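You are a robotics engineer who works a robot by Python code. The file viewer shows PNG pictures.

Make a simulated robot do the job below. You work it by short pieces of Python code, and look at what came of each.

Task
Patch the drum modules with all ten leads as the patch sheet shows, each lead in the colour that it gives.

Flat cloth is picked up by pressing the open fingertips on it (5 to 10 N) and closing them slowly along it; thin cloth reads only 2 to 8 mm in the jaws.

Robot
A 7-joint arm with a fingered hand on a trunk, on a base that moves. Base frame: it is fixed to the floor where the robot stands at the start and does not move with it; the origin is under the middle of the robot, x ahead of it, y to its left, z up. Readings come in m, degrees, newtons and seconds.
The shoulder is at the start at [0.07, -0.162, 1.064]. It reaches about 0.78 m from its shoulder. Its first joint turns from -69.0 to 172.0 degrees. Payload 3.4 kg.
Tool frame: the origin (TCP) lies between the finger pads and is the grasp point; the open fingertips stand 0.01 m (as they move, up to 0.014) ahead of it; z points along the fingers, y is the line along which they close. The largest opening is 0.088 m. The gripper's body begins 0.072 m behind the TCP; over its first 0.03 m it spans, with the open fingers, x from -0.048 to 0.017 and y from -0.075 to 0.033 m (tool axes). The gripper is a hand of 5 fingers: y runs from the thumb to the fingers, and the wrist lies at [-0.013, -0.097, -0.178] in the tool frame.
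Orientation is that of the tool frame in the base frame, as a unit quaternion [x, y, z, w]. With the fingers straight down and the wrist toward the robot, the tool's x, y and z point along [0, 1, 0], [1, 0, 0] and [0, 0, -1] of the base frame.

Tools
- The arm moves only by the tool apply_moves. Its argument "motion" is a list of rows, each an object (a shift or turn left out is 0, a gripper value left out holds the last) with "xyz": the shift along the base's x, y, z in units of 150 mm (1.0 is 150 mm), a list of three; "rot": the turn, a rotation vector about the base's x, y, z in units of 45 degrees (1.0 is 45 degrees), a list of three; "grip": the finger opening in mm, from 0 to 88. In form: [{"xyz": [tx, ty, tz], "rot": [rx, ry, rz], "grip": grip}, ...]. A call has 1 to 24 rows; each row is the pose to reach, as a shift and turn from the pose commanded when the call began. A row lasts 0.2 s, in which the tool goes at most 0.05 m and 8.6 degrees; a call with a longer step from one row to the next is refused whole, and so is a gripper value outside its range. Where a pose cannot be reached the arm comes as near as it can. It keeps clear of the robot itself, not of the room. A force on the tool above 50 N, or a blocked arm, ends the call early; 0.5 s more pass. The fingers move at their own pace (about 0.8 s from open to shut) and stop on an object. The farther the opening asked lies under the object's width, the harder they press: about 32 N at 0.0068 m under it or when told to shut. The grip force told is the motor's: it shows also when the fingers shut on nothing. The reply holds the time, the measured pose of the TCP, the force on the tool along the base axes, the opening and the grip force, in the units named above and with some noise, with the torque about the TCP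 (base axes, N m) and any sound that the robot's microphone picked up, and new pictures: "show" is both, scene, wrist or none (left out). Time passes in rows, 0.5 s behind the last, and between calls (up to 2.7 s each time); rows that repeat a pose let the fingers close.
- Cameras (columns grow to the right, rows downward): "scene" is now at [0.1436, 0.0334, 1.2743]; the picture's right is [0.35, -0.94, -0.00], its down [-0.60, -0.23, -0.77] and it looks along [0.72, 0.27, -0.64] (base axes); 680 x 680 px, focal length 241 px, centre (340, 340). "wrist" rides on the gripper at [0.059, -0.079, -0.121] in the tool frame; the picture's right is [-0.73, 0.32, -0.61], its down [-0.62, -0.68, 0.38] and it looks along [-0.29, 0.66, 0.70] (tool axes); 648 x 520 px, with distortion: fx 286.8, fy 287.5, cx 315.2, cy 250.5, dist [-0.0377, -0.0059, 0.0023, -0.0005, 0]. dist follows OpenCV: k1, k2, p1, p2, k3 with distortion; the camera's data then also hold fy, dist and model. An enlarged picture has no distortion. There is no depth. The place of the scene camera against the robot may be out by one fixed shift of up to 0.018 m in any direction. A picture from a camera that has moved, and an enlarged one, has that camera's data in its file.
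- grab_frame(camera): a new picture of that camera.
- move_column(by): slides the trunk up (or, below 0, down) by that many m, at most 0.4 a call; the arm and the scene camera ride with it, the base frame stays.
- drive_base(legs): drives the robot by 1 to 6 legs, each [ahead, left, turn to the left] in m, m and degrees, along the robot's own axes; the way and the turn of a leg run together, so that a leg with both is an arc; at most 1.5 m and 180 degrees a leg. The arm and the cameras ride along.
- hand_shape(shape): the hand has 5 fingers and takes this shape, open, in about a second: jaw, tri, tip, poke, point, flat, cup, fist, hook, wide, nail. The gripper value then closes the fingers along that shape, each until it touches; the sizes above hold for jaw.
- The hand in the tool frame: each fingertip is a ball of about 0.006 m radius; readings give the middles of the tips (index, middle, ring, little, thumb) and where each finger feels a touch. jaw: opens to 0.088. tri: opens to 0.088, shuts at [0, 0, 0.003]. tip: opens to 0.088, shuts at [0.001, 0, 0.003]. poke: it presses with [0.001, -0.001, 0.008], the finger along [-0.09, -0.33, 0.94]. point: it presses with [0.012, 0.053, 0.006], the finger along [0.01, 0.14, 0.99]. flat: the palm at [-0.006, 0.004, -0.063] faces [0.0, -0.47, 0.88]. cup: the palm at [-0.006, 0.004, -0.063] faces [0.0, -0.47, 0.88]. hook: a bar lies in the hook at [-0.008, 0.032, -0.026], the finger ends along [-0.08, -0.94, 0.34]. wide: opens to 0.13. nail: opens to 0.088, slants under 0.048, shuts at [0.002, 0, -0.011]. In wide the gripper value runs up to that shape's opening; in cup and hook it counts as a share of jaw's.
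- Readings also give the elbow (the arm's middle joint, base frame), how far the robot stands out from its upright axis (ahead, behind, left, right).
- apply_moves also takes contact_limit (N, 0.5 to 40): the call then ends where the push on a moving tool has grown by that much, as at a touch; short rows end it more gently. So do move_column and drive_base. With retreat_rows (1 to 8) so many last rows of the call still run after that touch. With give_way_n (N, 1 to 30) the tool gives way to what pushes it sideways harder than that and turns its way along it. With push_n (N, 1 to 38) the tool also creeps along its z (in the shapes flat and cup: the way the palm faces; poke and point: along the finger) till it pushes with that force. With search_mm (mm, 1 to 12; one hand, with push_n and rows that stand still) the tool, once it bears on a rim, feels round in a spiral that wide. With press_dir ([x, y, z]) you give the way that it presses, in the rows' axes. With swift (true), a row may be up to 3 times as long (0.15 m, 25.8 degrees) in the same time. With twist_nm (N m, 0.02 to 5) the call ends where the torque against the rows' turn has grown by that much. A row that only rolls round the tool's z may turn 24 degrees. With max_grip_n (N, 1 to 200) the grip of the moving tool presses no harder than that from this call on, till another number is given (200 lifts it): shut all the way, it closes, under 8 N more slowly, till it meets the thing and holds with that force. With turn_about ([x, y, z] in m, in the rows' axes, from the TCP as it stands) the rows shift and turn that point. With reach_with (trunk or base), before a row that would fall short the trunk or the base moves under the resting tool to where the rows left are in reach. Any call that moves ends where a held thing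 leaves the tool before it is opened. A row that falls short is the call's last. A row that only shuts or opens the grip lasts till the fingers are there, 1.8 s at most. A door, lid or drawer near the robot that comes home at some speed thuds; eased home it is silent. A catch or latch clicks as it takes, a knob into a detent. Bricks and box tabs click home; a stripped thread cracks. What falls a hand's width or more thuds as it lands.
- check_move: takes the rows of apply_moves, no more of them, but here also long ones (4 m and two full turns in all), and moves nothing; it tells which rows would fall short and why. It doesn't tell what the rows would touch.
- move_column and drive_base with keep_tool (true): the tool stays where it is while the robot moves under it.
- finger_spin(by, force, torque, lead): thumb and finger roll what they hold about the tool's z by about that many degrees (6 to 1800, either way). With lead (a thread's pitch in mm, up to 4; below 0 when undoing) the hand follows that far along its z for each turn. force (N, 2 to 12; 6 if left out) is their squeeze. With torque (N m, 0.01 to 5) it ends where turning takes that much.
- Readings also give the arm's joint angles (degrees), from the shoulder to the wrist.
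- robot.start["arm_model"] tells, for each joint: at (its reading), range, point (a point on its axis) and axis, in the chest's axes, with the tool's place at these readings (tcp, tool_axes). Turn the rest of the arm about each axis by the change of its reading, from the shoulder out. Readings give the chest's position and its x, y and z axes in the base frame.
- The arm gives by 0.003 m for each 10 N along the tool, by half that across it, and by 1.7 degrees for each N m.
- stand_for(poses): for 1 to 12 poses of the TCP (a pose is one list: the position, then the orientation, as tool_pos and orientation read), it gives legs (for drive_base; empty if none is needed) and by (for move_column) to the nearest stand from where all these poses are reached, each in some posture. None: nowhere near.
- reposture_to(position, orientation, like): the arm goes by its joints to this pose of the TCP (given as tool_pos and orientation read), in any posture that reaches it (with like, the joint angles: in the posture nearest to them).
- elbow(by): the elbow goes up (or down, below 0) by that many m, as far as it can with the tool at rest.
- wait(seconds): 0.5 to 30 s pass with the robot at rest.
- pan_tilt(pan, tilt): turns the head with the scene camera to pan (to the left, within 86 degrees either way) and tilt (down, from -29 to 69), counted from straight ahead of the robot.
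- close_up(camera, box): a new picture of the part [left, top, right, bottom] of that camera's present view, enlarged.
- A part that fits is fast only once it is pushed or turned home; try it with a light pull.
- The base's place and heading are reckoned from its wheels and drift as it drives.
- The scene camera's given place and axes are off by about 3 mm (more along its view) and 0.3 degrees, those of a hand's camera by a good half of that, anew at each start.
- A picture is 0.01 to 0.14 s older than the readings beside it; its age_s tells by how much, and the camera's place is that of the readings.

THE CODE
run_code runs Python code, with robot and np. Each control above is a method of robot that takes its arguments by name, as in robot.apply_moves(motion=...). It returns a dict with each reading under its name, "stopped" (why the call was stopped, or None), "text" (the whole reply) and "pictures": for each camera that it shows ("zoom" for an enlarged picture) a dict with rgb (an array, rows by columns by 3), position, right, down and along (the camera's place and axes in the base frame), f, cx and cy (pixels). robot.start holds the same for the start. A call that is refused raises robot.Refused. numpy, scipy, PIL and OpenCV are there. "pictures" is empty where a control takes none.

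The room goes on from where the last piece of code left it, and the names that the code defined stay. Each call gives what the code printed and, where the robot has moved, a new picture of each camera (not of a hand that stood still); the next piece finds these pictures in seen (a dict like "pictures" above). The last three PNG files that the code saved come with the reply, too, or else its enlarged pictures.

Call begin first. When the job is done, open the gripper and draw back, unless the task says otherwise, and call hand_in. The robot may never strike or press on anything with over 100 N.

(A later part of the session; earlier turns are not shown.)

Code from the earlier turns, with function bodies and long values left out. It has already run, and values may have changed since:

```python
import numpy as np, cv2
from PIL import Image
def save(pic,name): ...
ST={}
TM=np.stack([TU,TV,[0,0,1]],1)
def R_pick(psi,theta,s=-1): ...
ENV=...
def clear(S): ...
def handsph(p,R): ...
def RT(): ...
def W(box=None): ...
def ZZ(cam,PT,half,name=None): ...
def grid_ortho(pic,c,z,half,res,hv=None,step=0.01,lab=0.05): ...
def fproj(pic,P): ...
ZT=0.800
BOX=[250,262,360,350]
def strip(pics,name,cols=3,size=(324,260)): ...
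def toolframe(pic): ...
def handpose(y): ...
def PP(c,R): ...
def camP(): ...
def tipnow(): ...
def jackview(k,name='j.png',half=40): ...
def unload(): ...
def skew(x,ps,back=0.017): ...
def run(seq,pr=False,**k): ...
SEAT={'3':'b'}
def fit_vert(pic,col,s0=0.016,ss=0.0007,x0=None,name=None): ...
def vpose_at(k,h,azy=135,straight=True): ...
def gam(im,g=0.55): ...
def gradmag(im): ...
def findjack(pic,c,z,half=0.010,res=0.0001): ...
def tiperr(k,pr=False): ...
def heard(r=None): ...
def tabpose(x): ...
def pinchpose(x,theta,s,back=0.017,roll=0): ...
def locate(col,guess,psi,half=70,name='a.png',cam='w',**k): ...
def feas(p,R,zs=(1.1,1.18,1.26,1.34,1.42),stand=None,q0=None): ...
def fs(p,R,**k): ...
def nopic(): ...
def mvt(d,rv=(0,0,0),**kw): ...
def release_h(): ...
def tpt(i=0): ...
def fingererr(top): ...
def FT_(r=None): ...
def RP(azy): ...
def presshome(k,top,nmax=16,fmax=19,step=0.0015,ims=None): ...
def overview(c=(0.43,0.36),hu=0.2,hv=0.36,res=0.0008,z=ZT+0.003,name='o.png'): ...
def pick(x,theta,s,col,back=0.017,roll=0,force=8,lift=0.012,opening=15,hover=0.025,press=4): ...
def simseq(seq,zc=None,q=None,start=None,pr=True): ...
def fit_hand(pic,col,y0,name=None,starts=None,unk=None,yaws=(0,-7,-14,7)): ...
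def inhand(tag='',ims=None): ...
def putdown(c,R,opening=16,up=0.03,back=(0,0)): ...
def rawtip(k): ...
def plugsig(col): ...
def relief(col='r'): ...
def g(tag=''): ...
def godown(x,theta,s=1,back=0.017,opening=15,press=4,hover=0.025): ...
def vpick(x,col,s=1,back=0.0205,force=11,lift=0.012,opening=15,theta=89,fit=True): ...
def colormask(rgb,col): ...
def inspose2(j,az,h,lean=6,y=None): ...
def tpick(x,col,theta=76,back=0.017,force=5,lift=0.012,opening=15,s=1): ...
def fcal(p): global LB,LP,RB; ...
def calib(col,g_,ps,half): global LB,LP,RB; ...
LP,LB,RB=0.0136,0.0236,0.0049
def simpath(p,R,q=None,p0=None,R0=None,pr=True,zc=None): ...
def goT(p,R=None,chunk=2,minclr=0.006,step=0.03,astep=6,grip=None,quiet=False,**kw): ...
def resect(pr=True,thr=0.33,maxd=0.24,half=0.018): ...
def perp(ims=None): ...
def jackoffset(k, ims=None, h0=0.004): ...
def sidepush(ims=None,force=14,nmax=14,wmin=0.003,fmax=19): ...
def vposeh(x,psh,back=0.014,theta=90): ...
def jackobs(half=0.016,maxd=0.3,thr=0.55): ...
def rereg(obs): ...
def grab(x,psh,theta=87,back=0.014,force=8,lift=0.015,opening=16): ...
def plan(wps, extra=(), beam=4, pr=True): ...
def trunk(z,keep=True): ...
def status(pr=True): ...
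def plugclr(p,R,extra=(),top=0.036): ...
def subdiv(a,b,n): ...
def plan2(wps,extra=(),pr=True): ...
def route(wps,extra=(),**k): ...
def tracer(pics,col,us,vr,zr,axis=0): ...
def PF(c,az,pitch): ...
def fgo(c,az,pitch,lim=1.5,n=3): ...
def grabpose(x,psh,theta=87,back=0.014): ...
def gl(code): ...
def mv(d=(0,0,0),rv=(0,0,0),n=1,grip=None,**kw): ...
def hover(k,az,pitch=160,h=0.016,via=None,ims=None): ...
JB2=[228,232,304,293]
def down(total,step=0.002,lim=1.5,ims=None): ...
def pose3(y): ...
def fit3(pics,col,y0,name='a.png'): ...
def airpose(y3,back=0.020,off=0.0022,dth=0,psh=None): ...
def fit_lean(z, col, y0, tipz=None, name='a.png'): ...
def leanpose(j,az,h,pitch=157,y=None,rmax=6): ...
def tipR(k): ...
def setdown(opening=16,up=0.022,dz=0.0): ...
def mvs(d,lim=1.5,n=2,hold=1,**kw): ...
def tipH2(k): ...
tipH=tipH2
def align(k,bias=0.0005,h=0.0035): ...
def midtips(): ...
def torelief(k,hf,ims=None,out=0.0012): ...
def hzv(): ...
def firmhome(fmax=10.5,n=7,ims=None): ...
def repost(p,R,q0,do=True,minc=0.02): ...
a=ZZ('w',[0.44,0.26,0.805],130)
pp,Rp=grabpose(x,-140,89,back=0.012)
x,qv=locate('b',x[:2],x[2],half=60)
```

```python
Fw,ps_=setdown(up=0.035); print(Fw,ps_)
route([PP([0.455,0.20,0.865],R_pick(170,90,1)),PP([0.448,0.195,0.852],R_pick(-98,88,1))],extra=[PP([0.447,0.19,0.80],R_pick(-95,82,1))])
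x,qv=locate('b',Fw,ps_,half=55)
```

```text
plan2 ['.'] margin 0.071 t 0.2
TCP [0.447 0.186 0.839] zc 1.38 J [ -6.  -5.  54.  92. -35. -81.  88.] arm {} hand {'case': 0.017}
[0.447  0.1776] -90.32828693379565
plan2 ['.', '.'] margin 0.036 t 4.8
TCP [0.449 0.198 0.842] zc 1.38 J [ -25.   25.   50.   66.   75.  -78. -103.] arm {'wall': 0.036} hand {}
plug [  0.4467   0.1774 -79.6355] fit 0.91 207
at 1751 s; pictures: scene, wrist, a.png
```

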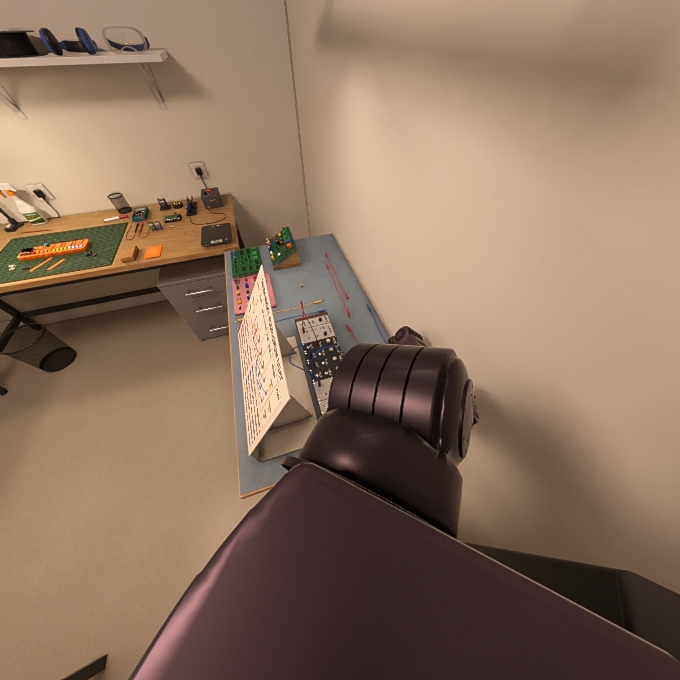

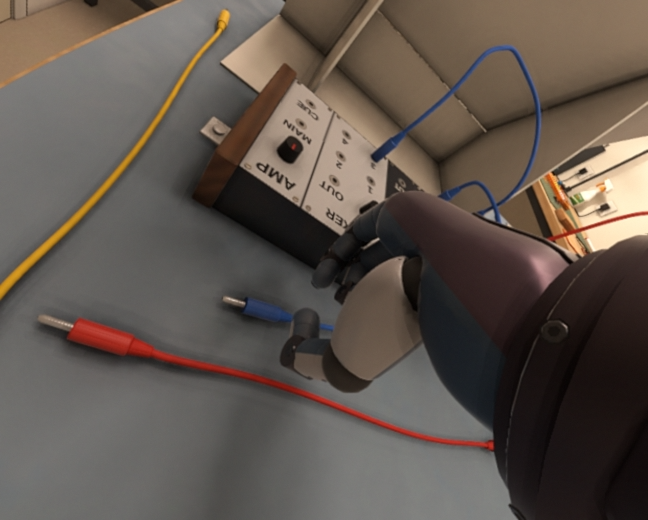

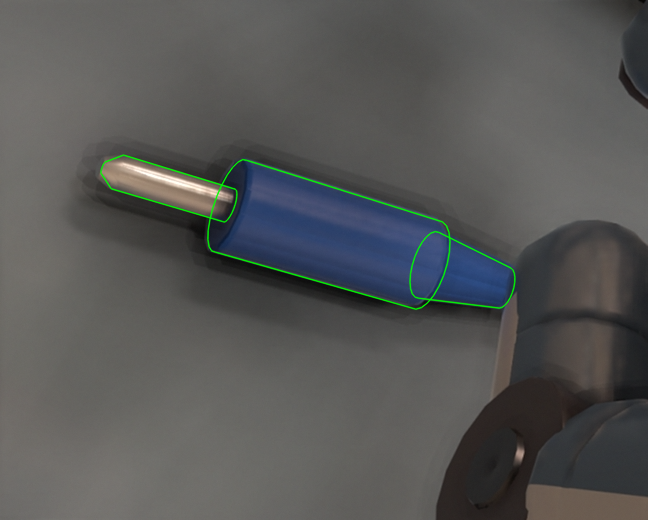

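```python
xs=skew(x,-83,0.019)+[0.001,0,0]; pp,Rp=pinchpose(xs,83,1,back=0.019); print(clear(handsph(pp,Rp)))
trunk(1.345)
vpick(xs,'b',back=0.019,force=6,theta=83)
c0=camP(); ims=[]
route([PP(c0+[0,0,0.012],R_pick(-83,90,1)),PP([0.42,0.19,0.885],R_pick(-80,108,1))],step=0.02,astep=5); inhand('a',ims); g('')
route([PP([0.35,0.18,0.915],R_pick(-66,145,1))],step=0.02,astep=5); inhand('b',ims); g(''); ims.append(W())
strip(ims,'a.png',cols=3,size=(430,345))
```

```text
{'wall': 0.034, 'table': -0.001, 'case': -0.0, 'sheet': 0.185, 'lamp': 0.675}
TCP [0.444 0.196 0.821] zc 1.34 J [ -27.   36.   35.   61.   85.  -82. -108.] arm {'wall': 0.038} hand {'case': 0.004}
down: err mm [-0.   0.7  0.4] F [-0.6, -0.3, 4.2]
lift w 4.7 N 5.7 Fz 0.0 tips [ 3.   6.8 -9.8] [  1.5 -10.9 -12.3] t [ 2.3  3.  -9.3] [  1.8  -6.1 -10.9]
in hand [-85.8  -6.4  20.2  -1.9  -1.7] off [-0.2 -0.2  1.9] 180
plan2 ['.', ('z', 1.42), '.'] margin 0.024 t 2.1
TCP [0.419 0.196 0.874] zc 1.42 J [ -21.   14.   59.   74.   67.  -81. -130.] arm {} hand {}
a hand [-83.5  -1.7  20.4  -2.4  -2.1] q 255 grip 0.0042 5.9
 w 4.2 N 5.9 Fz -0.3 tips [ 3.1  7.4 -9.3] [  1.5 -11.1 -11.9] t [  2.7   3.5 -10.2] [  1.5  -6.7 -11.3]
plan2 ['.'] margin 0.066 t 0.5
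TCP [0.347 0.186 0.91 ] zc 1.42 J [ -32.    7.   47.   82.   99.  -65. -172.] arm {} hand {}
b hand [-83.3  -1.2  20.3  -3.   -1.7] q 190 grip 0.0037 5.7
 w 3.7 N 5.7 Fz -0.1 tips [ 3.1  7.4 -9.3] [  2.2  -9.7 -12.2] t [ 2.9  2.9 -9.3] [  1.9  -6.3 -10.4]
at 1777 s; pictures: scene, wrist, pick.png, a.png
```

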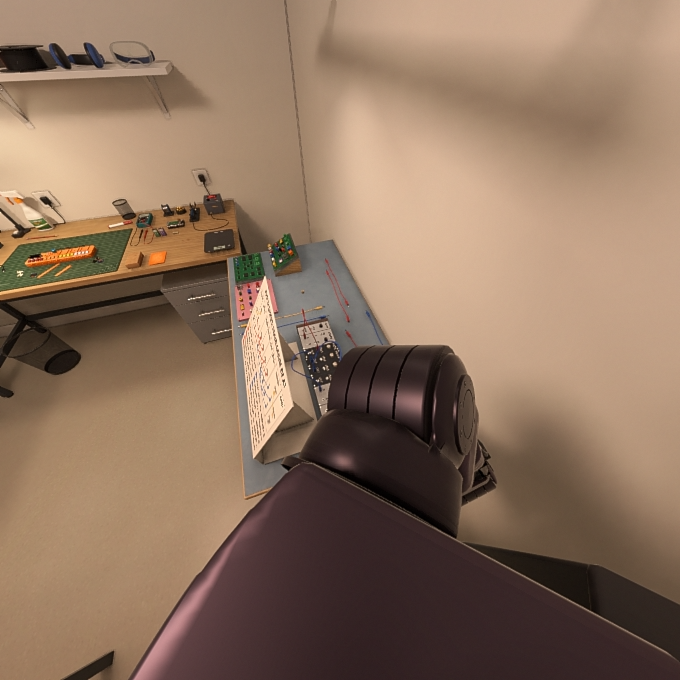

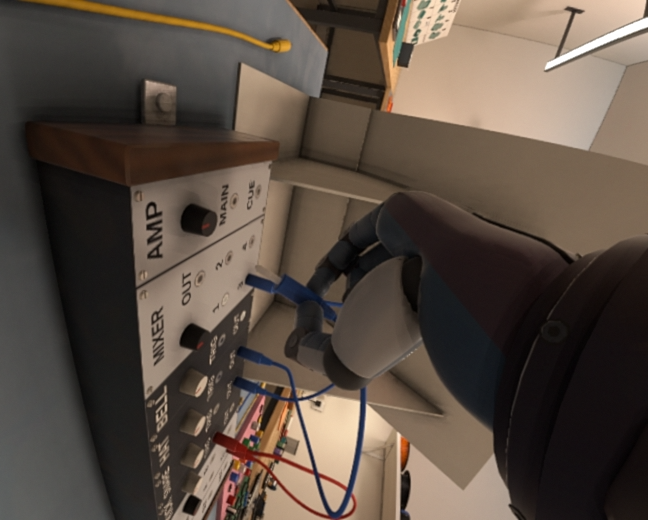

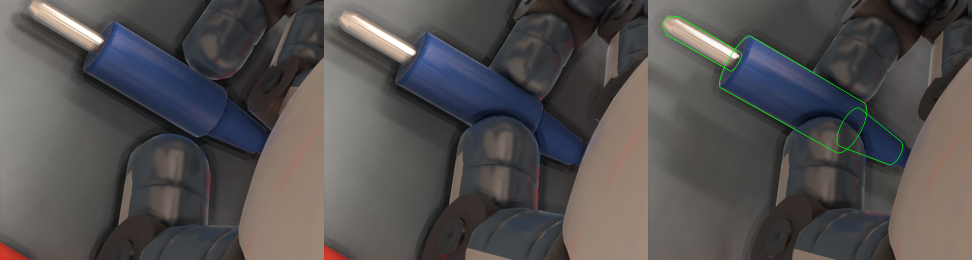

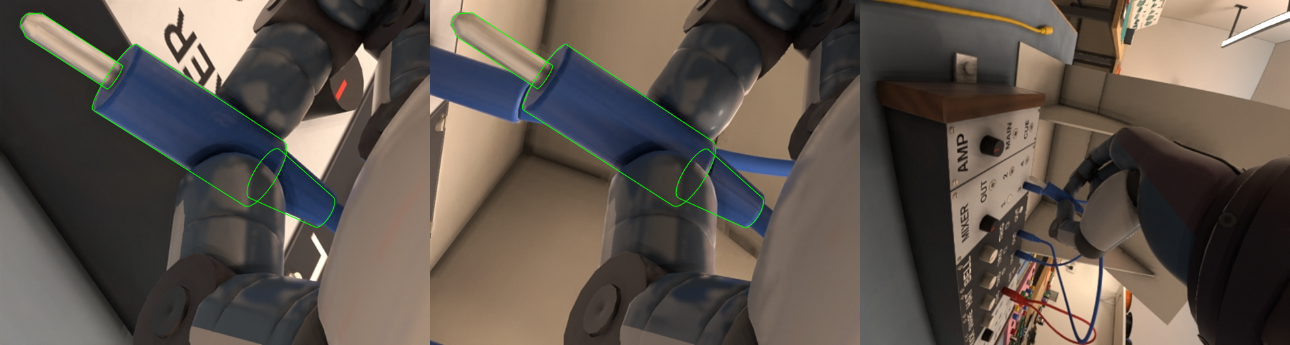

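```python
ST.pop('reg',None); ims=[]
e,dv,side,ax=hover('4',124,159,h=0.018,ims=ims)
e,dv,side,ax=align('4'); jackview('4',half=30); g('')
```

```text
clr {'3': 0.0151} 0.008
plan2 [('z', 1.28), '.'] margin 0.06 t 1.6
TCP [0.271 0.203 0.894] zc 1.28 J [ -32.    5.   48.  106.  100.  -69. -163.] arm {} hand {}
hover hand [-76.4   4.5  21.   -2.8  -2.2] q 157 grip 0.0048 5.8
tip [-5.4  0.5 15.8] depth 5.2 side 1.7 n 9 reg [ 1.2  0.4 -1.9] axis [-0.9 -9.6] camz 34
tip [-5.4  0.5 15.8] depth 5.2 side 1.7 n 9 reg [ 1.2  0.4 -1.9] axis [-0.9 -9.6] camz 34
 hand [-76.9   4.2  21.   -2.9  -2.2] q 168 grip 0.0048 6.0
tip [0.7 0.2 8.4] depth -0.6 side -0.5 n 8 reg [1.8 0.4 0.9] axis [-0.6 -9.9] camz 26
 hand [-82.    0.9  20.5  -3.1  -2.1] q 169 grip 0.0048 5.7
tip [ 2.9 -1.6  4.7] depth -3.3 side 0.4 n 8 reg [ 1.3  0.3 -1.7] axis [  5.2 -12.2] camz 22
 hand [-82.5   0.6  20.6  -2.7  -2.4] q 168 grip 0.0048 5.3
tip [ 1.  -0.6  3.1] depth -1.1 side 0.2 n 6 reg [1.3 0.7 0.2] axis [  5.6 -12.4] camz 21
 w 4.8 N 5.3 Fz 0.2 tips [  3.5   5.8 -11.9] [  2.9 -10.7 -11.4] t [ 2.4  3.4 -9.3] [  1.6  -7.  -10. ]
at 1786 s; pictures: scene, wrist, j.png
```

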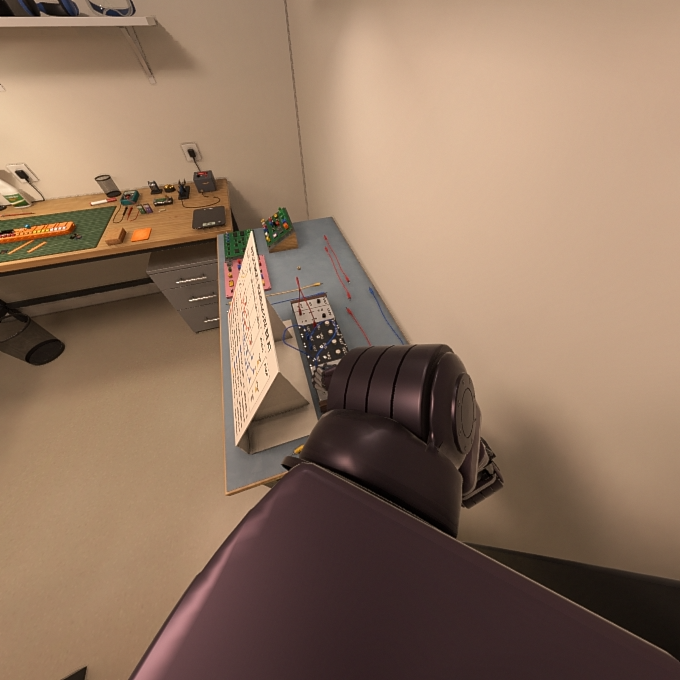

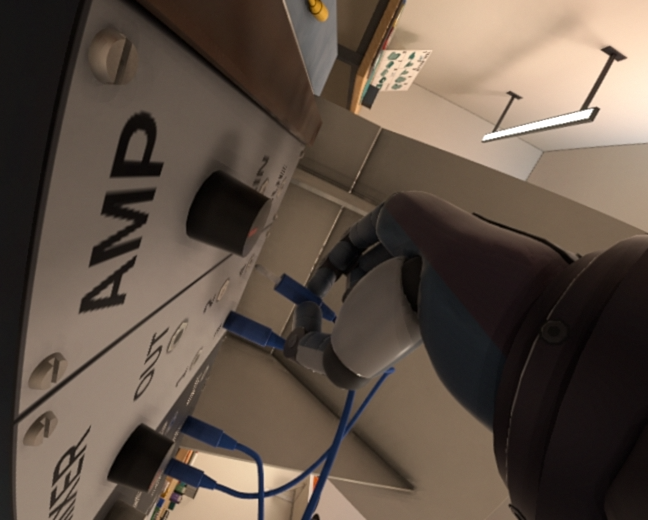

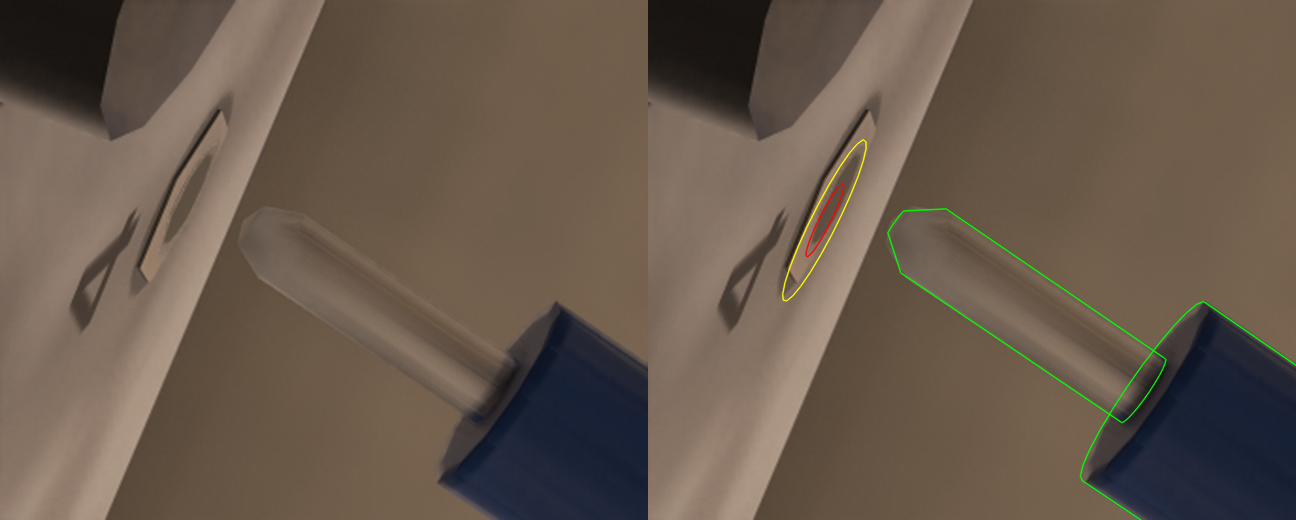

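```python
def enter(k,ims,bias=0.0006,depth=0.0021):
    e,dv,side,ax=tipH(k); d=-e+dv*bias; d[2]=0
    if np.linalg.norm(d)>0.0004:
        mvs(d); e,dv,side,ax=tipH(k)
    ims.append(W(JB2)); y0=ST['y'].copy(); tot=e[2]+depth; n=int(np.ceil(tot/0.0014))
    r,d=down(tot,step=tot/n,lim=1.2); ims.append(W(JB2)); inhand('',ims); e=tipR(k); print('tip',(e*1000).round(1))
    return e
def right(k,ims):
    tp,aw=tipnow(); dxy=np.r_[aw[:2]*(ST['y'][2]+LP),0]*1.08; print('draw',(dxy*1000).round(1))
    for i in range(4):
        r=mv(dxy/4+[0,0,-0.0001],n=2); print(FT_().round(1),r['grip_width'],end=' | ')
    ims.append(W(JB2)); F,a=handpose(ST['y']); ST['y'][0]=-(180-np.degrees(np.arccos(-RT().apply([0,0,1])[2]))-90+90) if False else -np.degrees(np.arccos(-RT().apply([0,0,1])[2]))-1
    inhand('',ims); tp,aw=tipnow(); print((tipR(k)*1000).round(1),np.degrees(aw[:2]).round(1)); g('')
ims=[]; e=enter('4',ims)
if e[2]<-0.0007: right('4',ims)
strip(ims,'a.png')
```

```text
tip [ 0.8 -0.5  3.1] depth -0.9 side 0.1 n 6 reg [1.2 0.8 0.2] axis [  5.6 -12.4] camz 20
tip [-0.7 -0.   2.8] depth 0.7 side 0.3 n 7 reg [ 1.3  0.5 -1.5] axis [  5.7 -12.5] camz 20
1.2 [0.4, 0.0, -0.3] None 0.0048 | 2.4 [0.4, 0.7, 0.3] None 0.0049 | 3.7 [-0.4, 0.2, 0.5] None 0.0049 | 4.9 [0.7, -0.5, 0.9] None 0.0049 | 
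 hand [-84.7  -2.1  19.3  -4.4  -0.8] q 175 grip 0.0049 5.8
tip [-3.3  1.2 -2. ]
draw [ 5.7 -7.8  0. ]
[-0.1  0.7  1.2] 0.0048 | [-0.8  0.3 -0.5] 0.0048 | [-0.5  0.2  0.5] 0.0042 | [0.  0.4 0.3] 0.0041 |  hand [-70.7  -1.9  20.6  -2.6  -2.4] q 153 grip 0.0041 6.7
[ 1.2 -0.8 -3.6] [ 1.3 -1.4]
 w 4.1 N 6.7 Fz 0.3 tips [  4.    5.9 -10.3] [  3.3 -10.5 -12.5] t [ 4.  3. -8.] [ 2.8 -6.6 -9.8]
at 1792 s; pictures: scene, wrist, a.png
```

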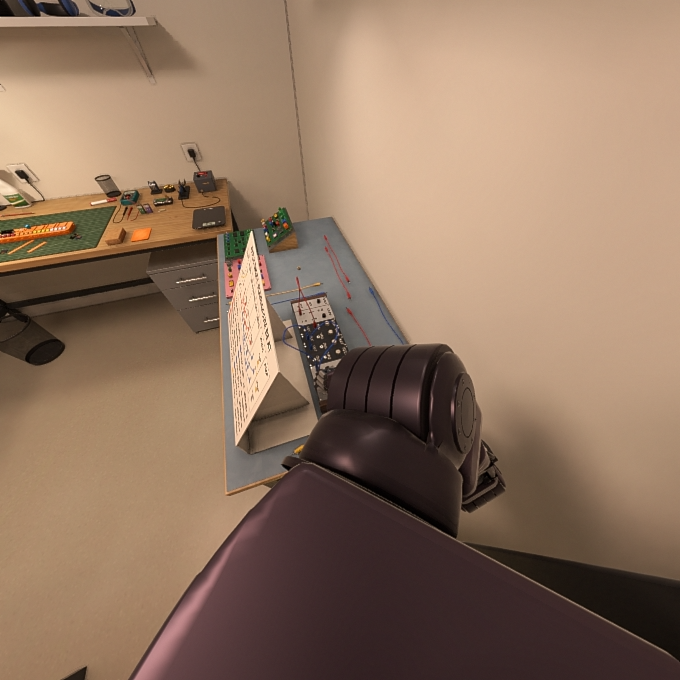

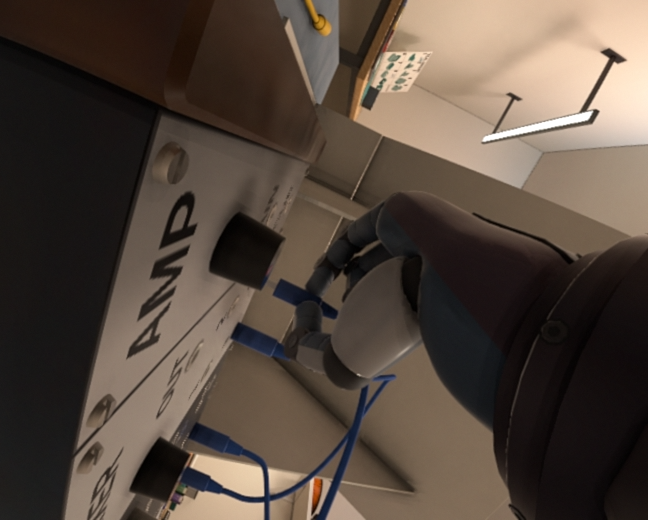

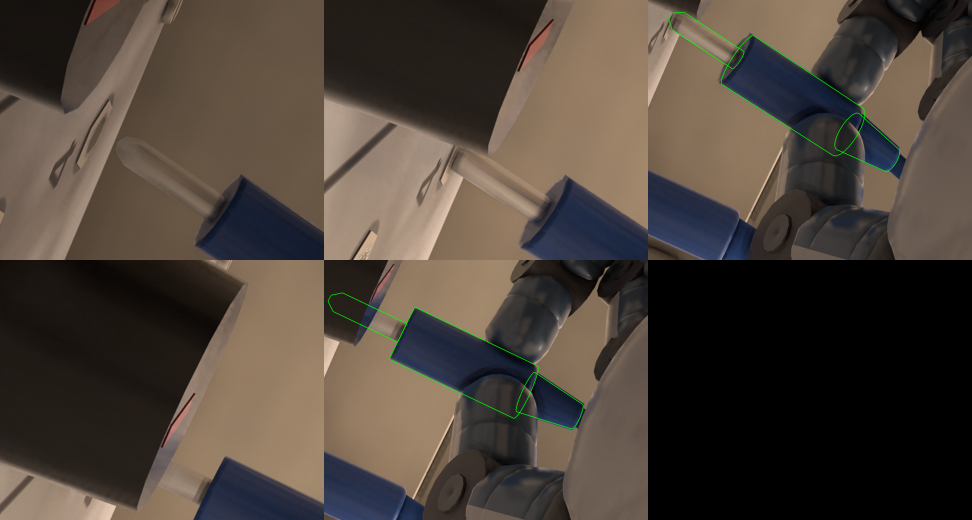

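```python
def deepen(k,n=5,ims=None):
    z0=camP()[2]; e0=tipR(k)[2]
    for i in range(n):
        r=mv([0,0,-0.0015],n=2); print(FT_().round(1),r['grip_width'],heard(),end=' | ')
        if r['force'][2]>5.5 or r['grip_width']<0.0025 or heard(): break
    if ims is not None: ims.append(W(BOX))
    hf=LP+e0+(camP()[2]-z0)+0.0017; print('hf',round(hf*1000,1)); return hf
ims=[]; hf=deepen('4',4,ims); torelief('4',hf,ims); strip(ims,'a.png',cols=2,size=(648,520))
```

```text
[-0.5  0.2  2.3] 0.0041 [] | [0.2 0.3 2.2] 0.0042 [] | [-0.2  0.   2.7] 0.0042 [] | [-0.8  0.6  1.9] 0.0042 [] | hf 5.7
tip [ 2.3 -1.  -0. ] depth -2.5 side -0.0 n 6 reg [2.4 1.2 0.2] axis [ 1.3 -1.3] camz 18
shift [ 0.1  2.7 -1.1]
 hand [-73.3  -1.   24.8  -5.4   0.3] q 165 grip 0.0113 0.1
outward offset mm 5.1 back 24.2
at 1798 s; pictures: scene, wrist, a.png
```

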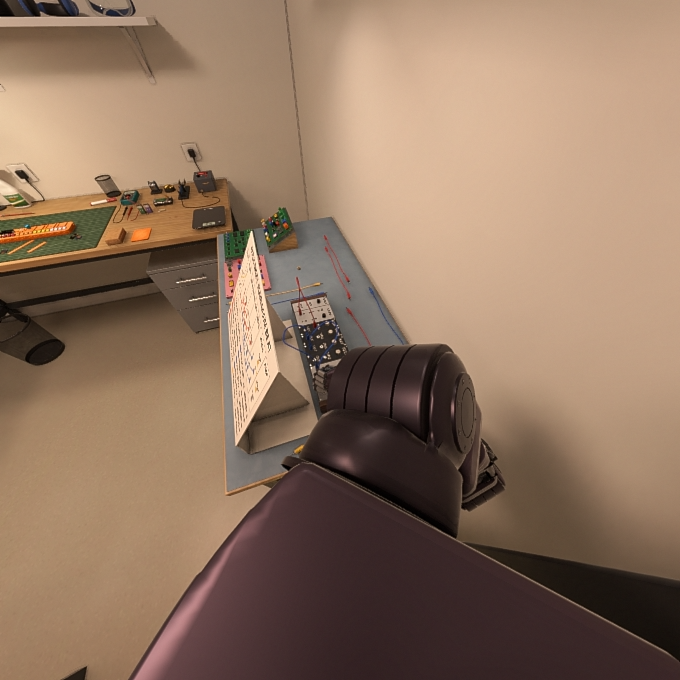

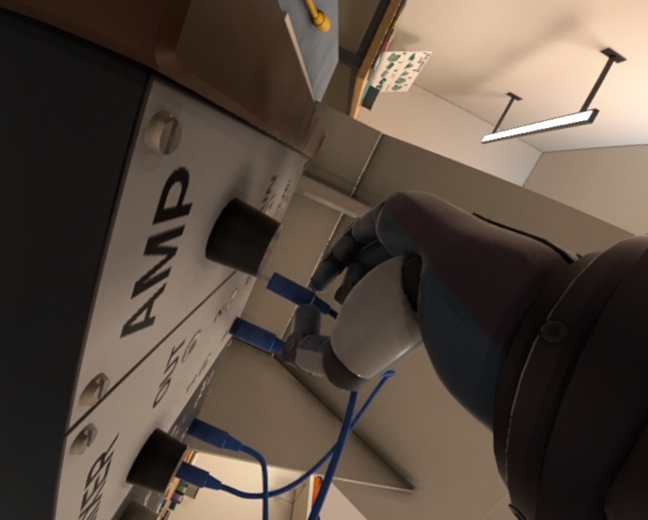

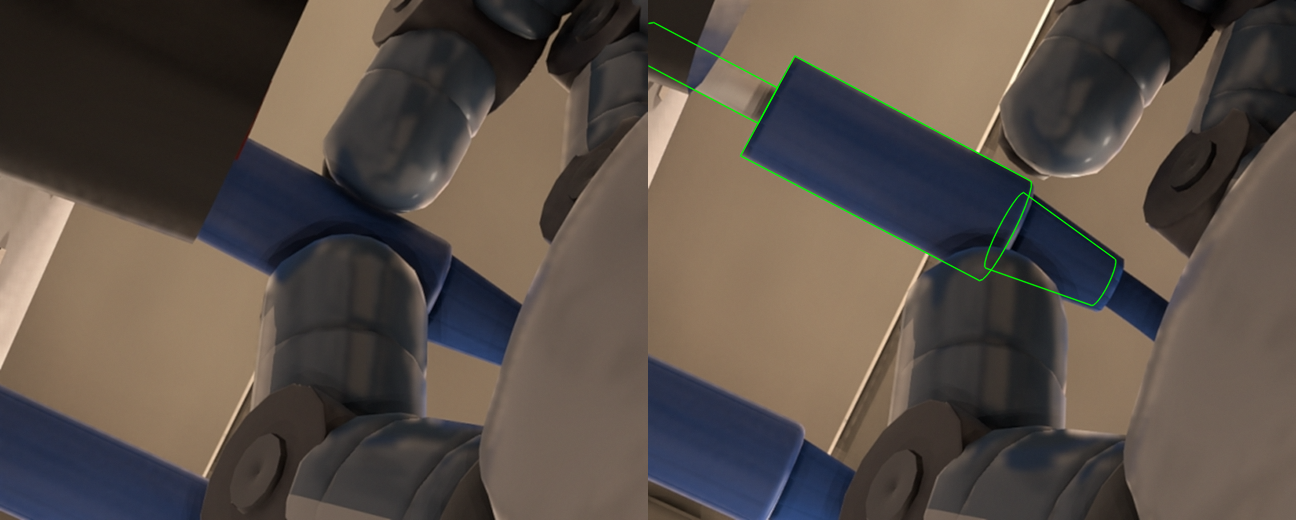

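```python
def shoulder_servo(ims=None,tgt=(333,208),it=2):
    for i in range(it):
        z=W(BOX); pt,Rt=toolframe(z); F,a=handpose(ST['y']); S_=pt+Rt.apply(F-a*LB); p0=fproj(z,S_[None])[0]
        D=np.array([hzv(),[0,0,1.]]); J=np.array([(fproj(z,(S_-TM@d*0.001)[None])[0]-p0) for d in D]).T
        m=np.linalg.solve(J,np.array(tgt)-p0); print('shoulder',p0.round(),'move mm',m.round(1))
        if np.abs(m).max()<0.7: break
        assert np.abs(m).max()<7
        d=m@D*0.001; mvs(d,lim=0); dt=RT().inv().apply(-d); e_=np.array([np.cos(np.radians(ST['y'][0])),0,np.sin(np.radians(ST['y'][0]))])
        ST['y']=ST['y']+[0,0,dt@a,dt@e_,0]; inhand('',ims)
def finish(k,ims):
    r=mv(grip=0,n=6,max_grip_n=5); g('shut'); ims.append(W(BOX))
    ok=sidepush(force=6.5,wmin=0.0005); print('snap',ok)
    if ok:
        for i in range(4):
            r=mv([0,0,-0.0012],n=2); print(FT_().round(1),r['grip_width'],heard(),end=' | ')
            if r['force'][2]>10 or r['grip_width']<0.0005 or r['grip_width']>0.0048: break
        SEAT[k]=ST['col']
    ims.append(W([215,235,345,339])); unload(); return ok
ims=[]; shoulder_servo(ims); ok=finish('4',ims); strip(ims,'a.png',cols=2,size=(486,390))
```

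```text
shoulder [356. 230.] move mm [1.7 2.8]
 hand [-74.4  -1.5  27.8  -3.9   0.2] q 167 grip 0.0113 0.0
shoulder [331. 208.] move mm [ 0.1 -0.2]
shut w 4.2 N 4.8 Fz 0.0 tips [  2.5   7.1 -11.9] [  2.3  -9.  -12.3] t [  3.2   2.6 -10.3] [  1.8  -3.3 -11.5]
firm w 3.0 N 6.4 Fz 1.0 tips [  2.6   7.2 -10.5] [  1.9  -8.3 -12.4] t [  4.3   3.1 -10.2] [ 3.2 -4.  -9.4]
0 [-0.7  0.3  2.1] 0.003 7.1 [] | 1 [-0.2 -0.1  3.9] 0.003 6.2 [] | 2 [ 0.1 -0.2  4. ] 0.003 6.5 [] | 3 [-0.  -1.5  6. ] 0.0034 6.5 [] | 4 [-0.3 -1.   8.2] 0.0034 6.7 [] | 5 [-0.2 -0.8  6.7] 0.003 6.5 [] | 6 [-0.4  0.2  7.4] 0.0031 6.8 ['heard: snap'] | 
snap True
[-0.2  0.1  7. ] 0.0031 [] | [ 0.1 -0.7 10.5] 0.0031 [] | unloaded [1.3, -1.6, 0.1]
at 1810 s; pictures: scene, wrist, a.png
```

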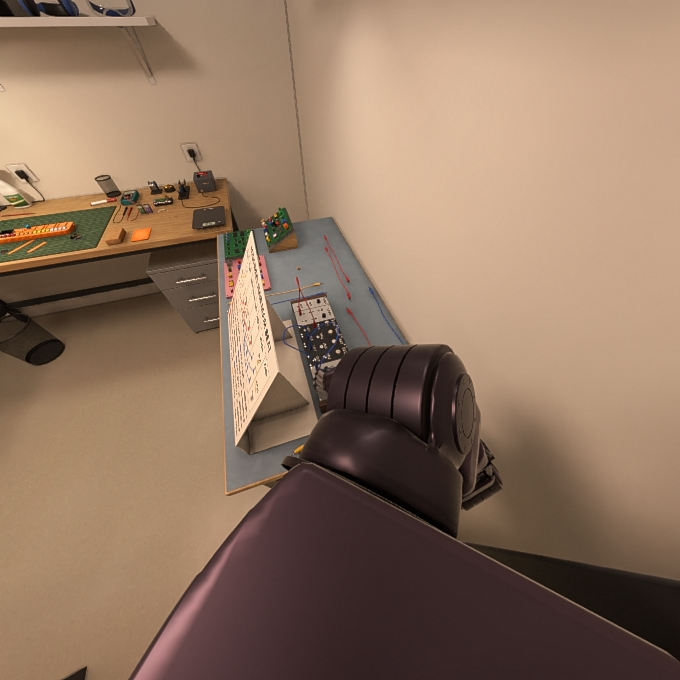

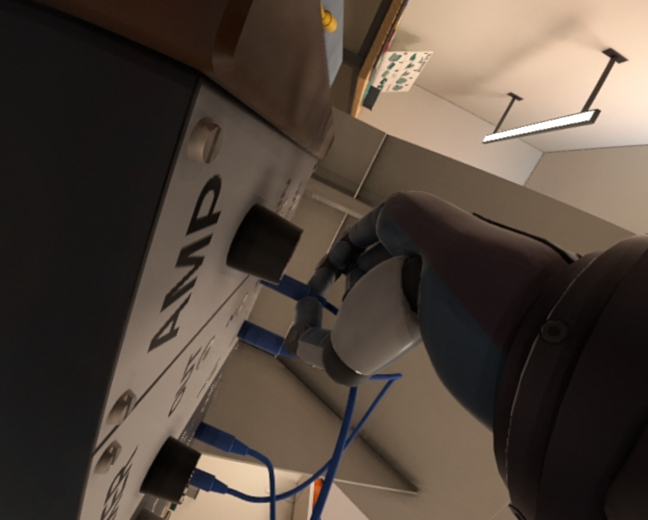

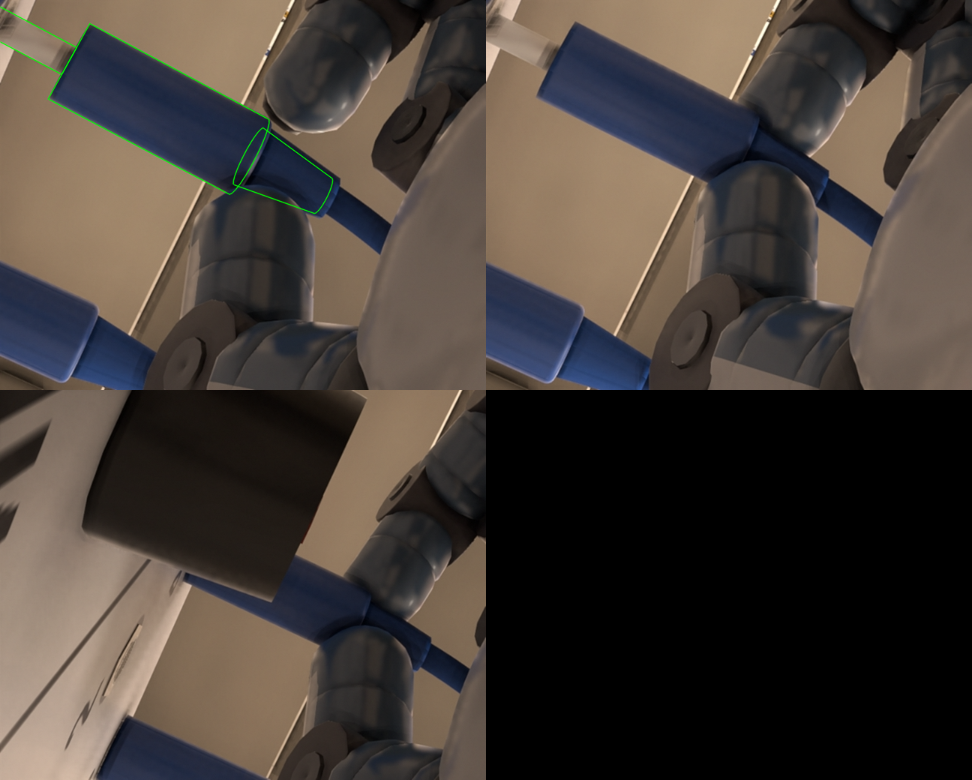

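```python
def backoff(up=0.03,back=0.02):
    r=mv(grip=20,n=2,max_grip_n=5)
    r=mv(-hzv()*0.014+[0.002,0,0.006],n=3,contact_limit=3); 
    if r['stopped']: print('STOP',FT_()); return
    r=mv(-hzv()*back+[0.004,0,up],n=3,contact_limit=3)
    if r['stopped']: print('STOP',FT_())
    mv(grip=16,max_grip_n=5)
backoff(); v1=W(); v1z=ZZ('w',[0.32,0.26,0.89],170)
route([PP([0.385,0.16,0.93],R_pick(-75,132,1))]); v2=W(); h1=ZZ('h',[0.30,0.27,0.89],55)
strip([v1,v2,h1],'a.png',cols=2,size=(648,520))
```

```text
plan2 ['.'] margin 0.034 t 1.2
TCP [0.381 0.167 0.922] zc 1.28 J [ -43.    3.   63.  121.   88.  -74. -123.] arm {} hand {}
at 1821 s; pictures: scene, wrist, a.png
```

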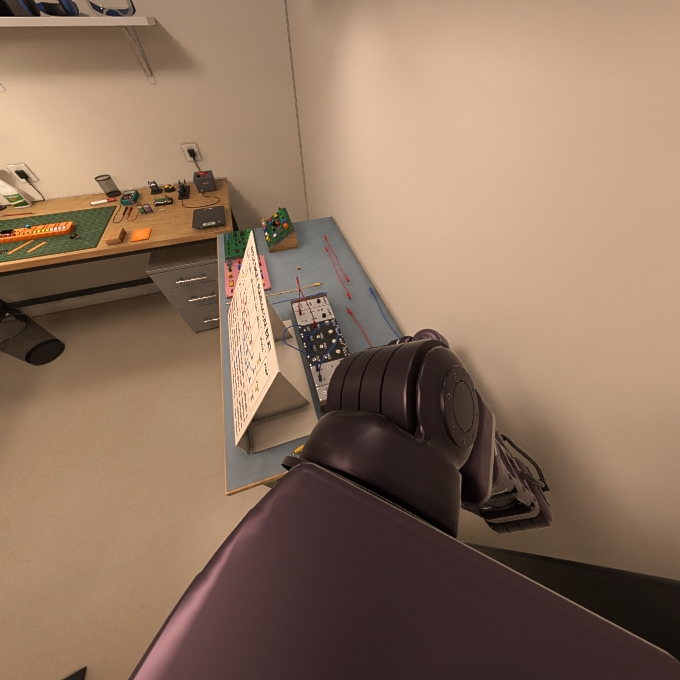

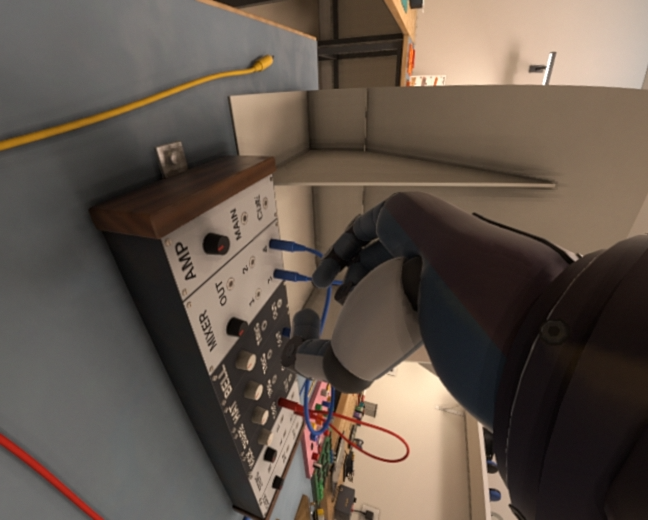

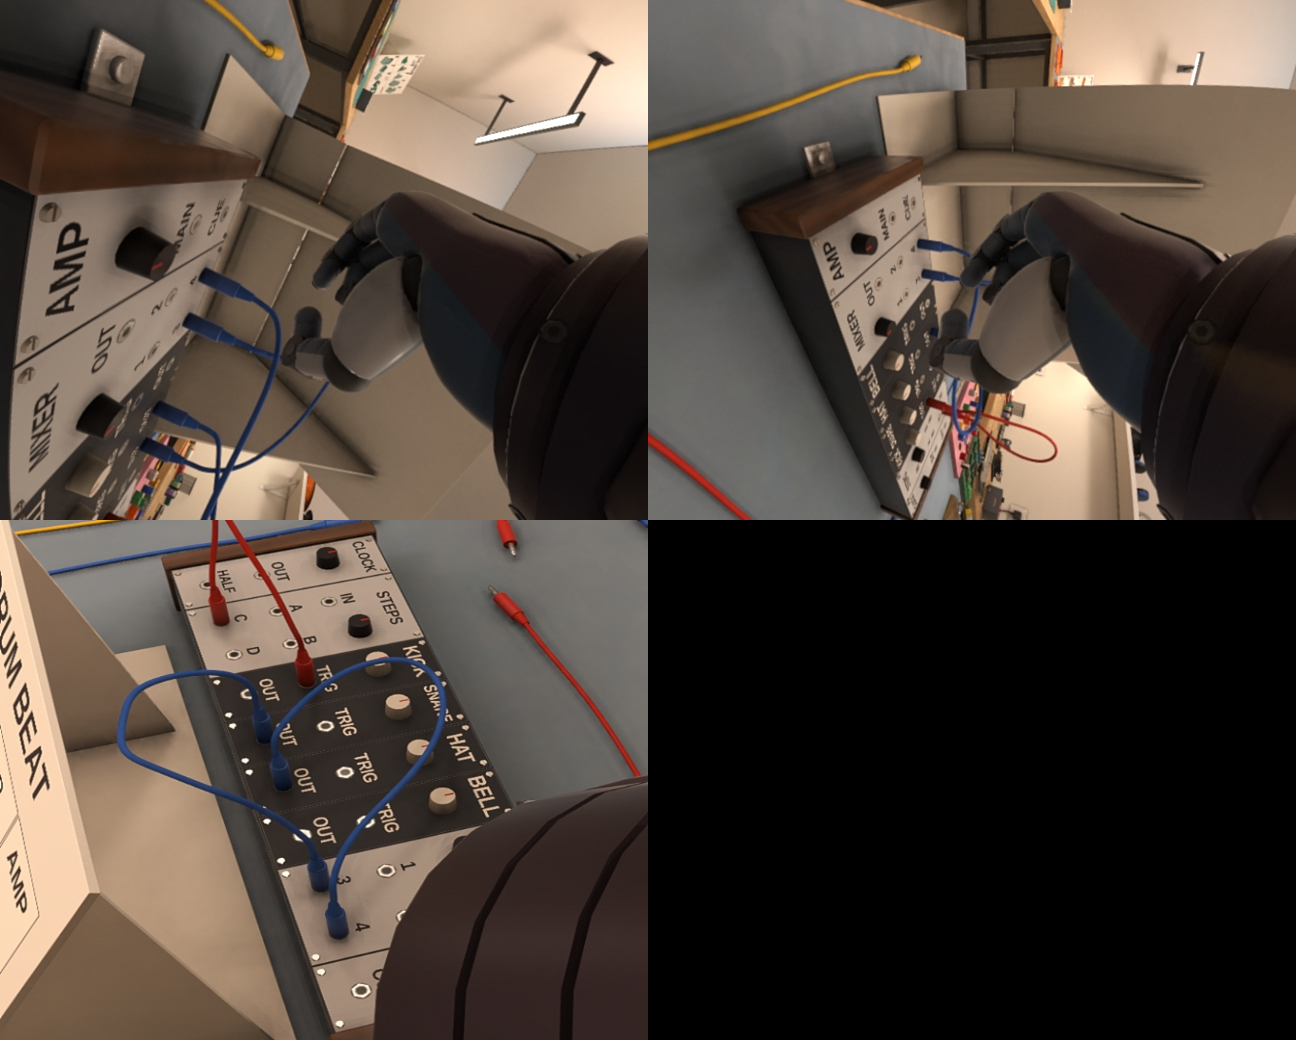

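```python
v2z=W([240,300,440,460]); h1=ZZ('h',[0.34,0.29,0.89],35)
print(tracer([h1,v2z],'b',np.arange(0.26,0.345,0.01),(0.33,0.42),(0.86,0.93),axis=1).round(3))
print(tracer([h1,v1z],'b',np.arange(0.21,0.30,0.01),(0.29,0.40),(0.86,0.93),axis=1).round(3)); print(ENV)
strip([h1,v2z],'a.png',cols=2,size=(500,420))
```

```text
[[ 0.33   0.26   0.86   0.   ]
 [ 0.36   0.27   0.929 35.207]
 [ 0.364  0.28   0.928 49.776]
 [ 0.367  0.29   0.928 29.079]
 [ 0.37   0.3    0.909 34.483]
 [ 0.367  0.31   0.923 29.901]
 [ 0.369  0.32   0.914 62.466]
 [ 0.355  0.33   0.92  57.458]
 [ 0.359  0.34   0.908 35.529]]
[[ 0.295  0.21   0.906 25.054]
 [ 0.29   0.22   0.865 78.26 ]
 [ 0.315  0.23   0.909 29.901]
 [ 0.327  0.24   0.908 35.23 ]
 [ 0.338  0.25   0.908 44.038]
 [ 0.319  0.26   0.86  39.521]
 [ 0.333  0.27   0.864 32.048]
 [ 0.354  0.28   0.878 12.112]
 [ 0.29   0.29   0.93   1.308]]
{'wall': ([0.615, -2, 0], [2, 3, 3]), 'table': ([0, 0, 0], [0.62, 1.19, 0.8]), 'case': ([0.26, 0.118, 0.8], [0.397, 0.545, 0.846]), 'sheet': ([0.05, 0.07, 0.8], [0.212, 0.5, 1.15]), 'lamp': ([0.3, 0, 1.69], [0.62, 1.3, 1.9])}
at 1821 s; pictures: a.png
```

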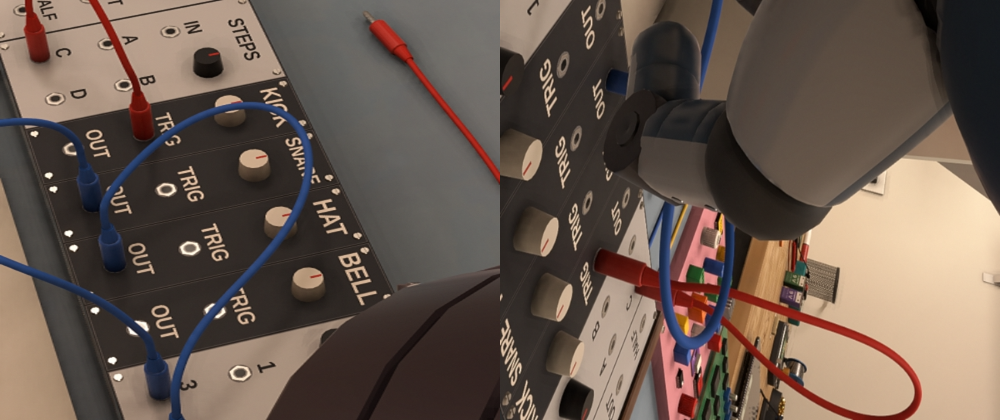

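```python
mv(grip=32,n=3,max_grip_n=5); R_=R_pick(-108,92,1)
route([PP([0.385,0.24,0.95],R_pick(-95,110,1)),PP([0.368,0.288,0.935],R_)],extra=[PP([0.368,0.288,0.89],R_)])
ims=[W([200,200,460,410])]
run([PP([0.368,0.288,0.893],R_)]); ims.append(W([200,200,460,410]))
r=mv(grip=0,n=5,max_grip_n=3); g(''); ims.append(W([200,200,460,410])); ims.append(ZZ('h',[0.33,0.28,0.9],50)); strip(ims,'a.png',cols=2,size=(486,390))
```

```text
plan2 [('z', 1.42), '.', '.'] margin 0.082 t 3.3
TCP [0.369 0.291 0.925] zc 1.42 J [-17.  29.  41.  75.  69. -69. -78.] arm {} hand {}
TCP [0.368 0.289 0.881] zc 1.42 J [-13.  28.  39.  63.  70. -64. -87.] arm {} hand {}
 w 0.0 N 2.9 Fz 0.2 tips [  3.1   2.4 -10.2] [ 0.6 -4.8 -9.9] t None None
at 1834 s; pictures: scene, wrist, a.png
```

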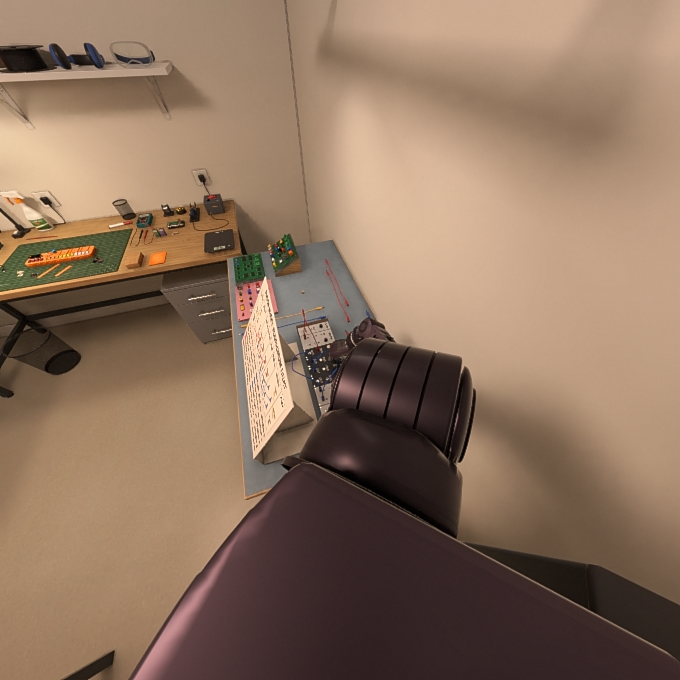

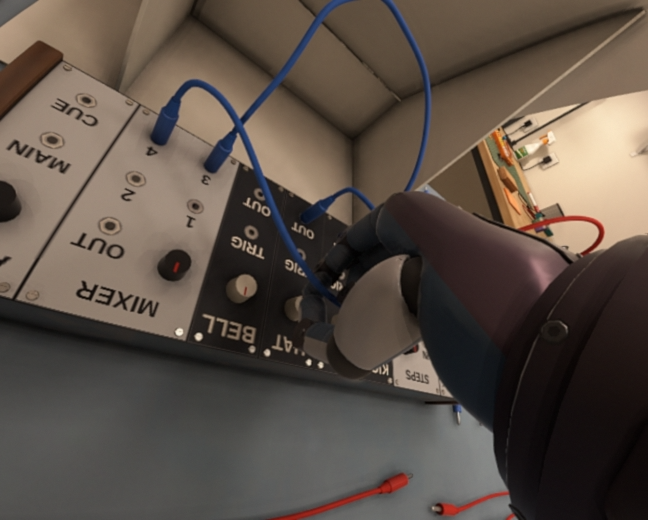

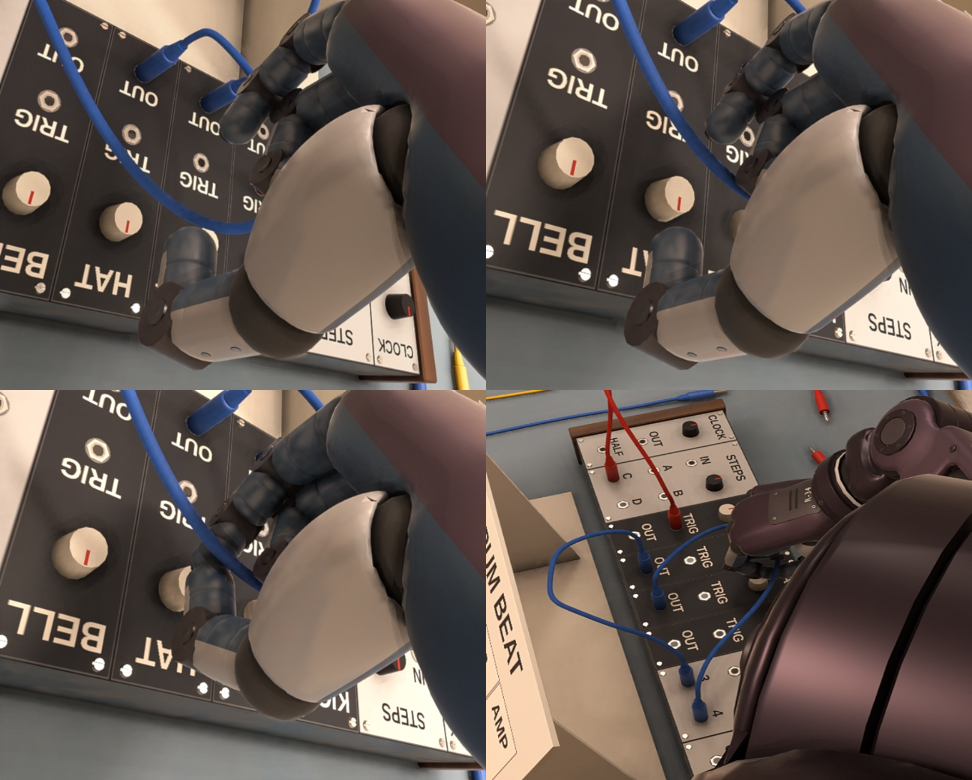

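```python
ENV0=dict(ENV); ims=[]
def pgo(c,R,lim=2.5,**k):
    wp=PP(c,R)
    if not simseq([wp],pr=None):
        seq=plan2([wp]); assert seq is not None
        run(seq[:-1]) if len(seq)>1 else None
    try: goT(*wp,quiet=True,contact_limit=lim,step=0.015,**k)
    except RuntimeError: return False
    return True
ENV['sheet']=([0.05,0.07,0.8],[0.16,0.5,1.15])
for c in ([0.355,0.275,0.935],[0.322,0.262,0.968],[0.28,0.255,0.978],[0.24,0.255,0.962],[0.212,0.255,0.93]):
    ok=pgo(c,R_pick(-95,92,1)); print(c,ok,FT_().round(1)); ims.append(ZZ('h',[0.27,0.27,0.92],55))
    if not ok: break
status(); ims.append(W()); strip(ims,'a.png',cols=3,size=(400,340))
```

```text
[0.355, 0.275, 0.935] True [ 1.1 -0.  -0.6]
[0.322, 0.262, 0.968] True [ 0.4 -1.   0. ]
[0.28, 0.255, 0.978] True [-0.5  0.6  1.2]
[0.24, 0.255, 0.962] True [-0.4 -0.3  0.2]
Traceback (most recent call last):
  File "code312", line 12, in <module>
    ok=pgo(c,R_pick(-95,92,1)); print(c,ok,FT_().round(1)); ims.append(ZZ('h',[0.27,0.27,0.92],55))
  File "code312", line 5, in pgo
    seq=plan2([wp]); assert seq is not None
                            ^^^^^^^^^^^^^^^
AssertionError
at 1849 s; pictures: scene, wrist, 3471_zoom.png, 3476_zoom.png, 3480_zoom.png
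```

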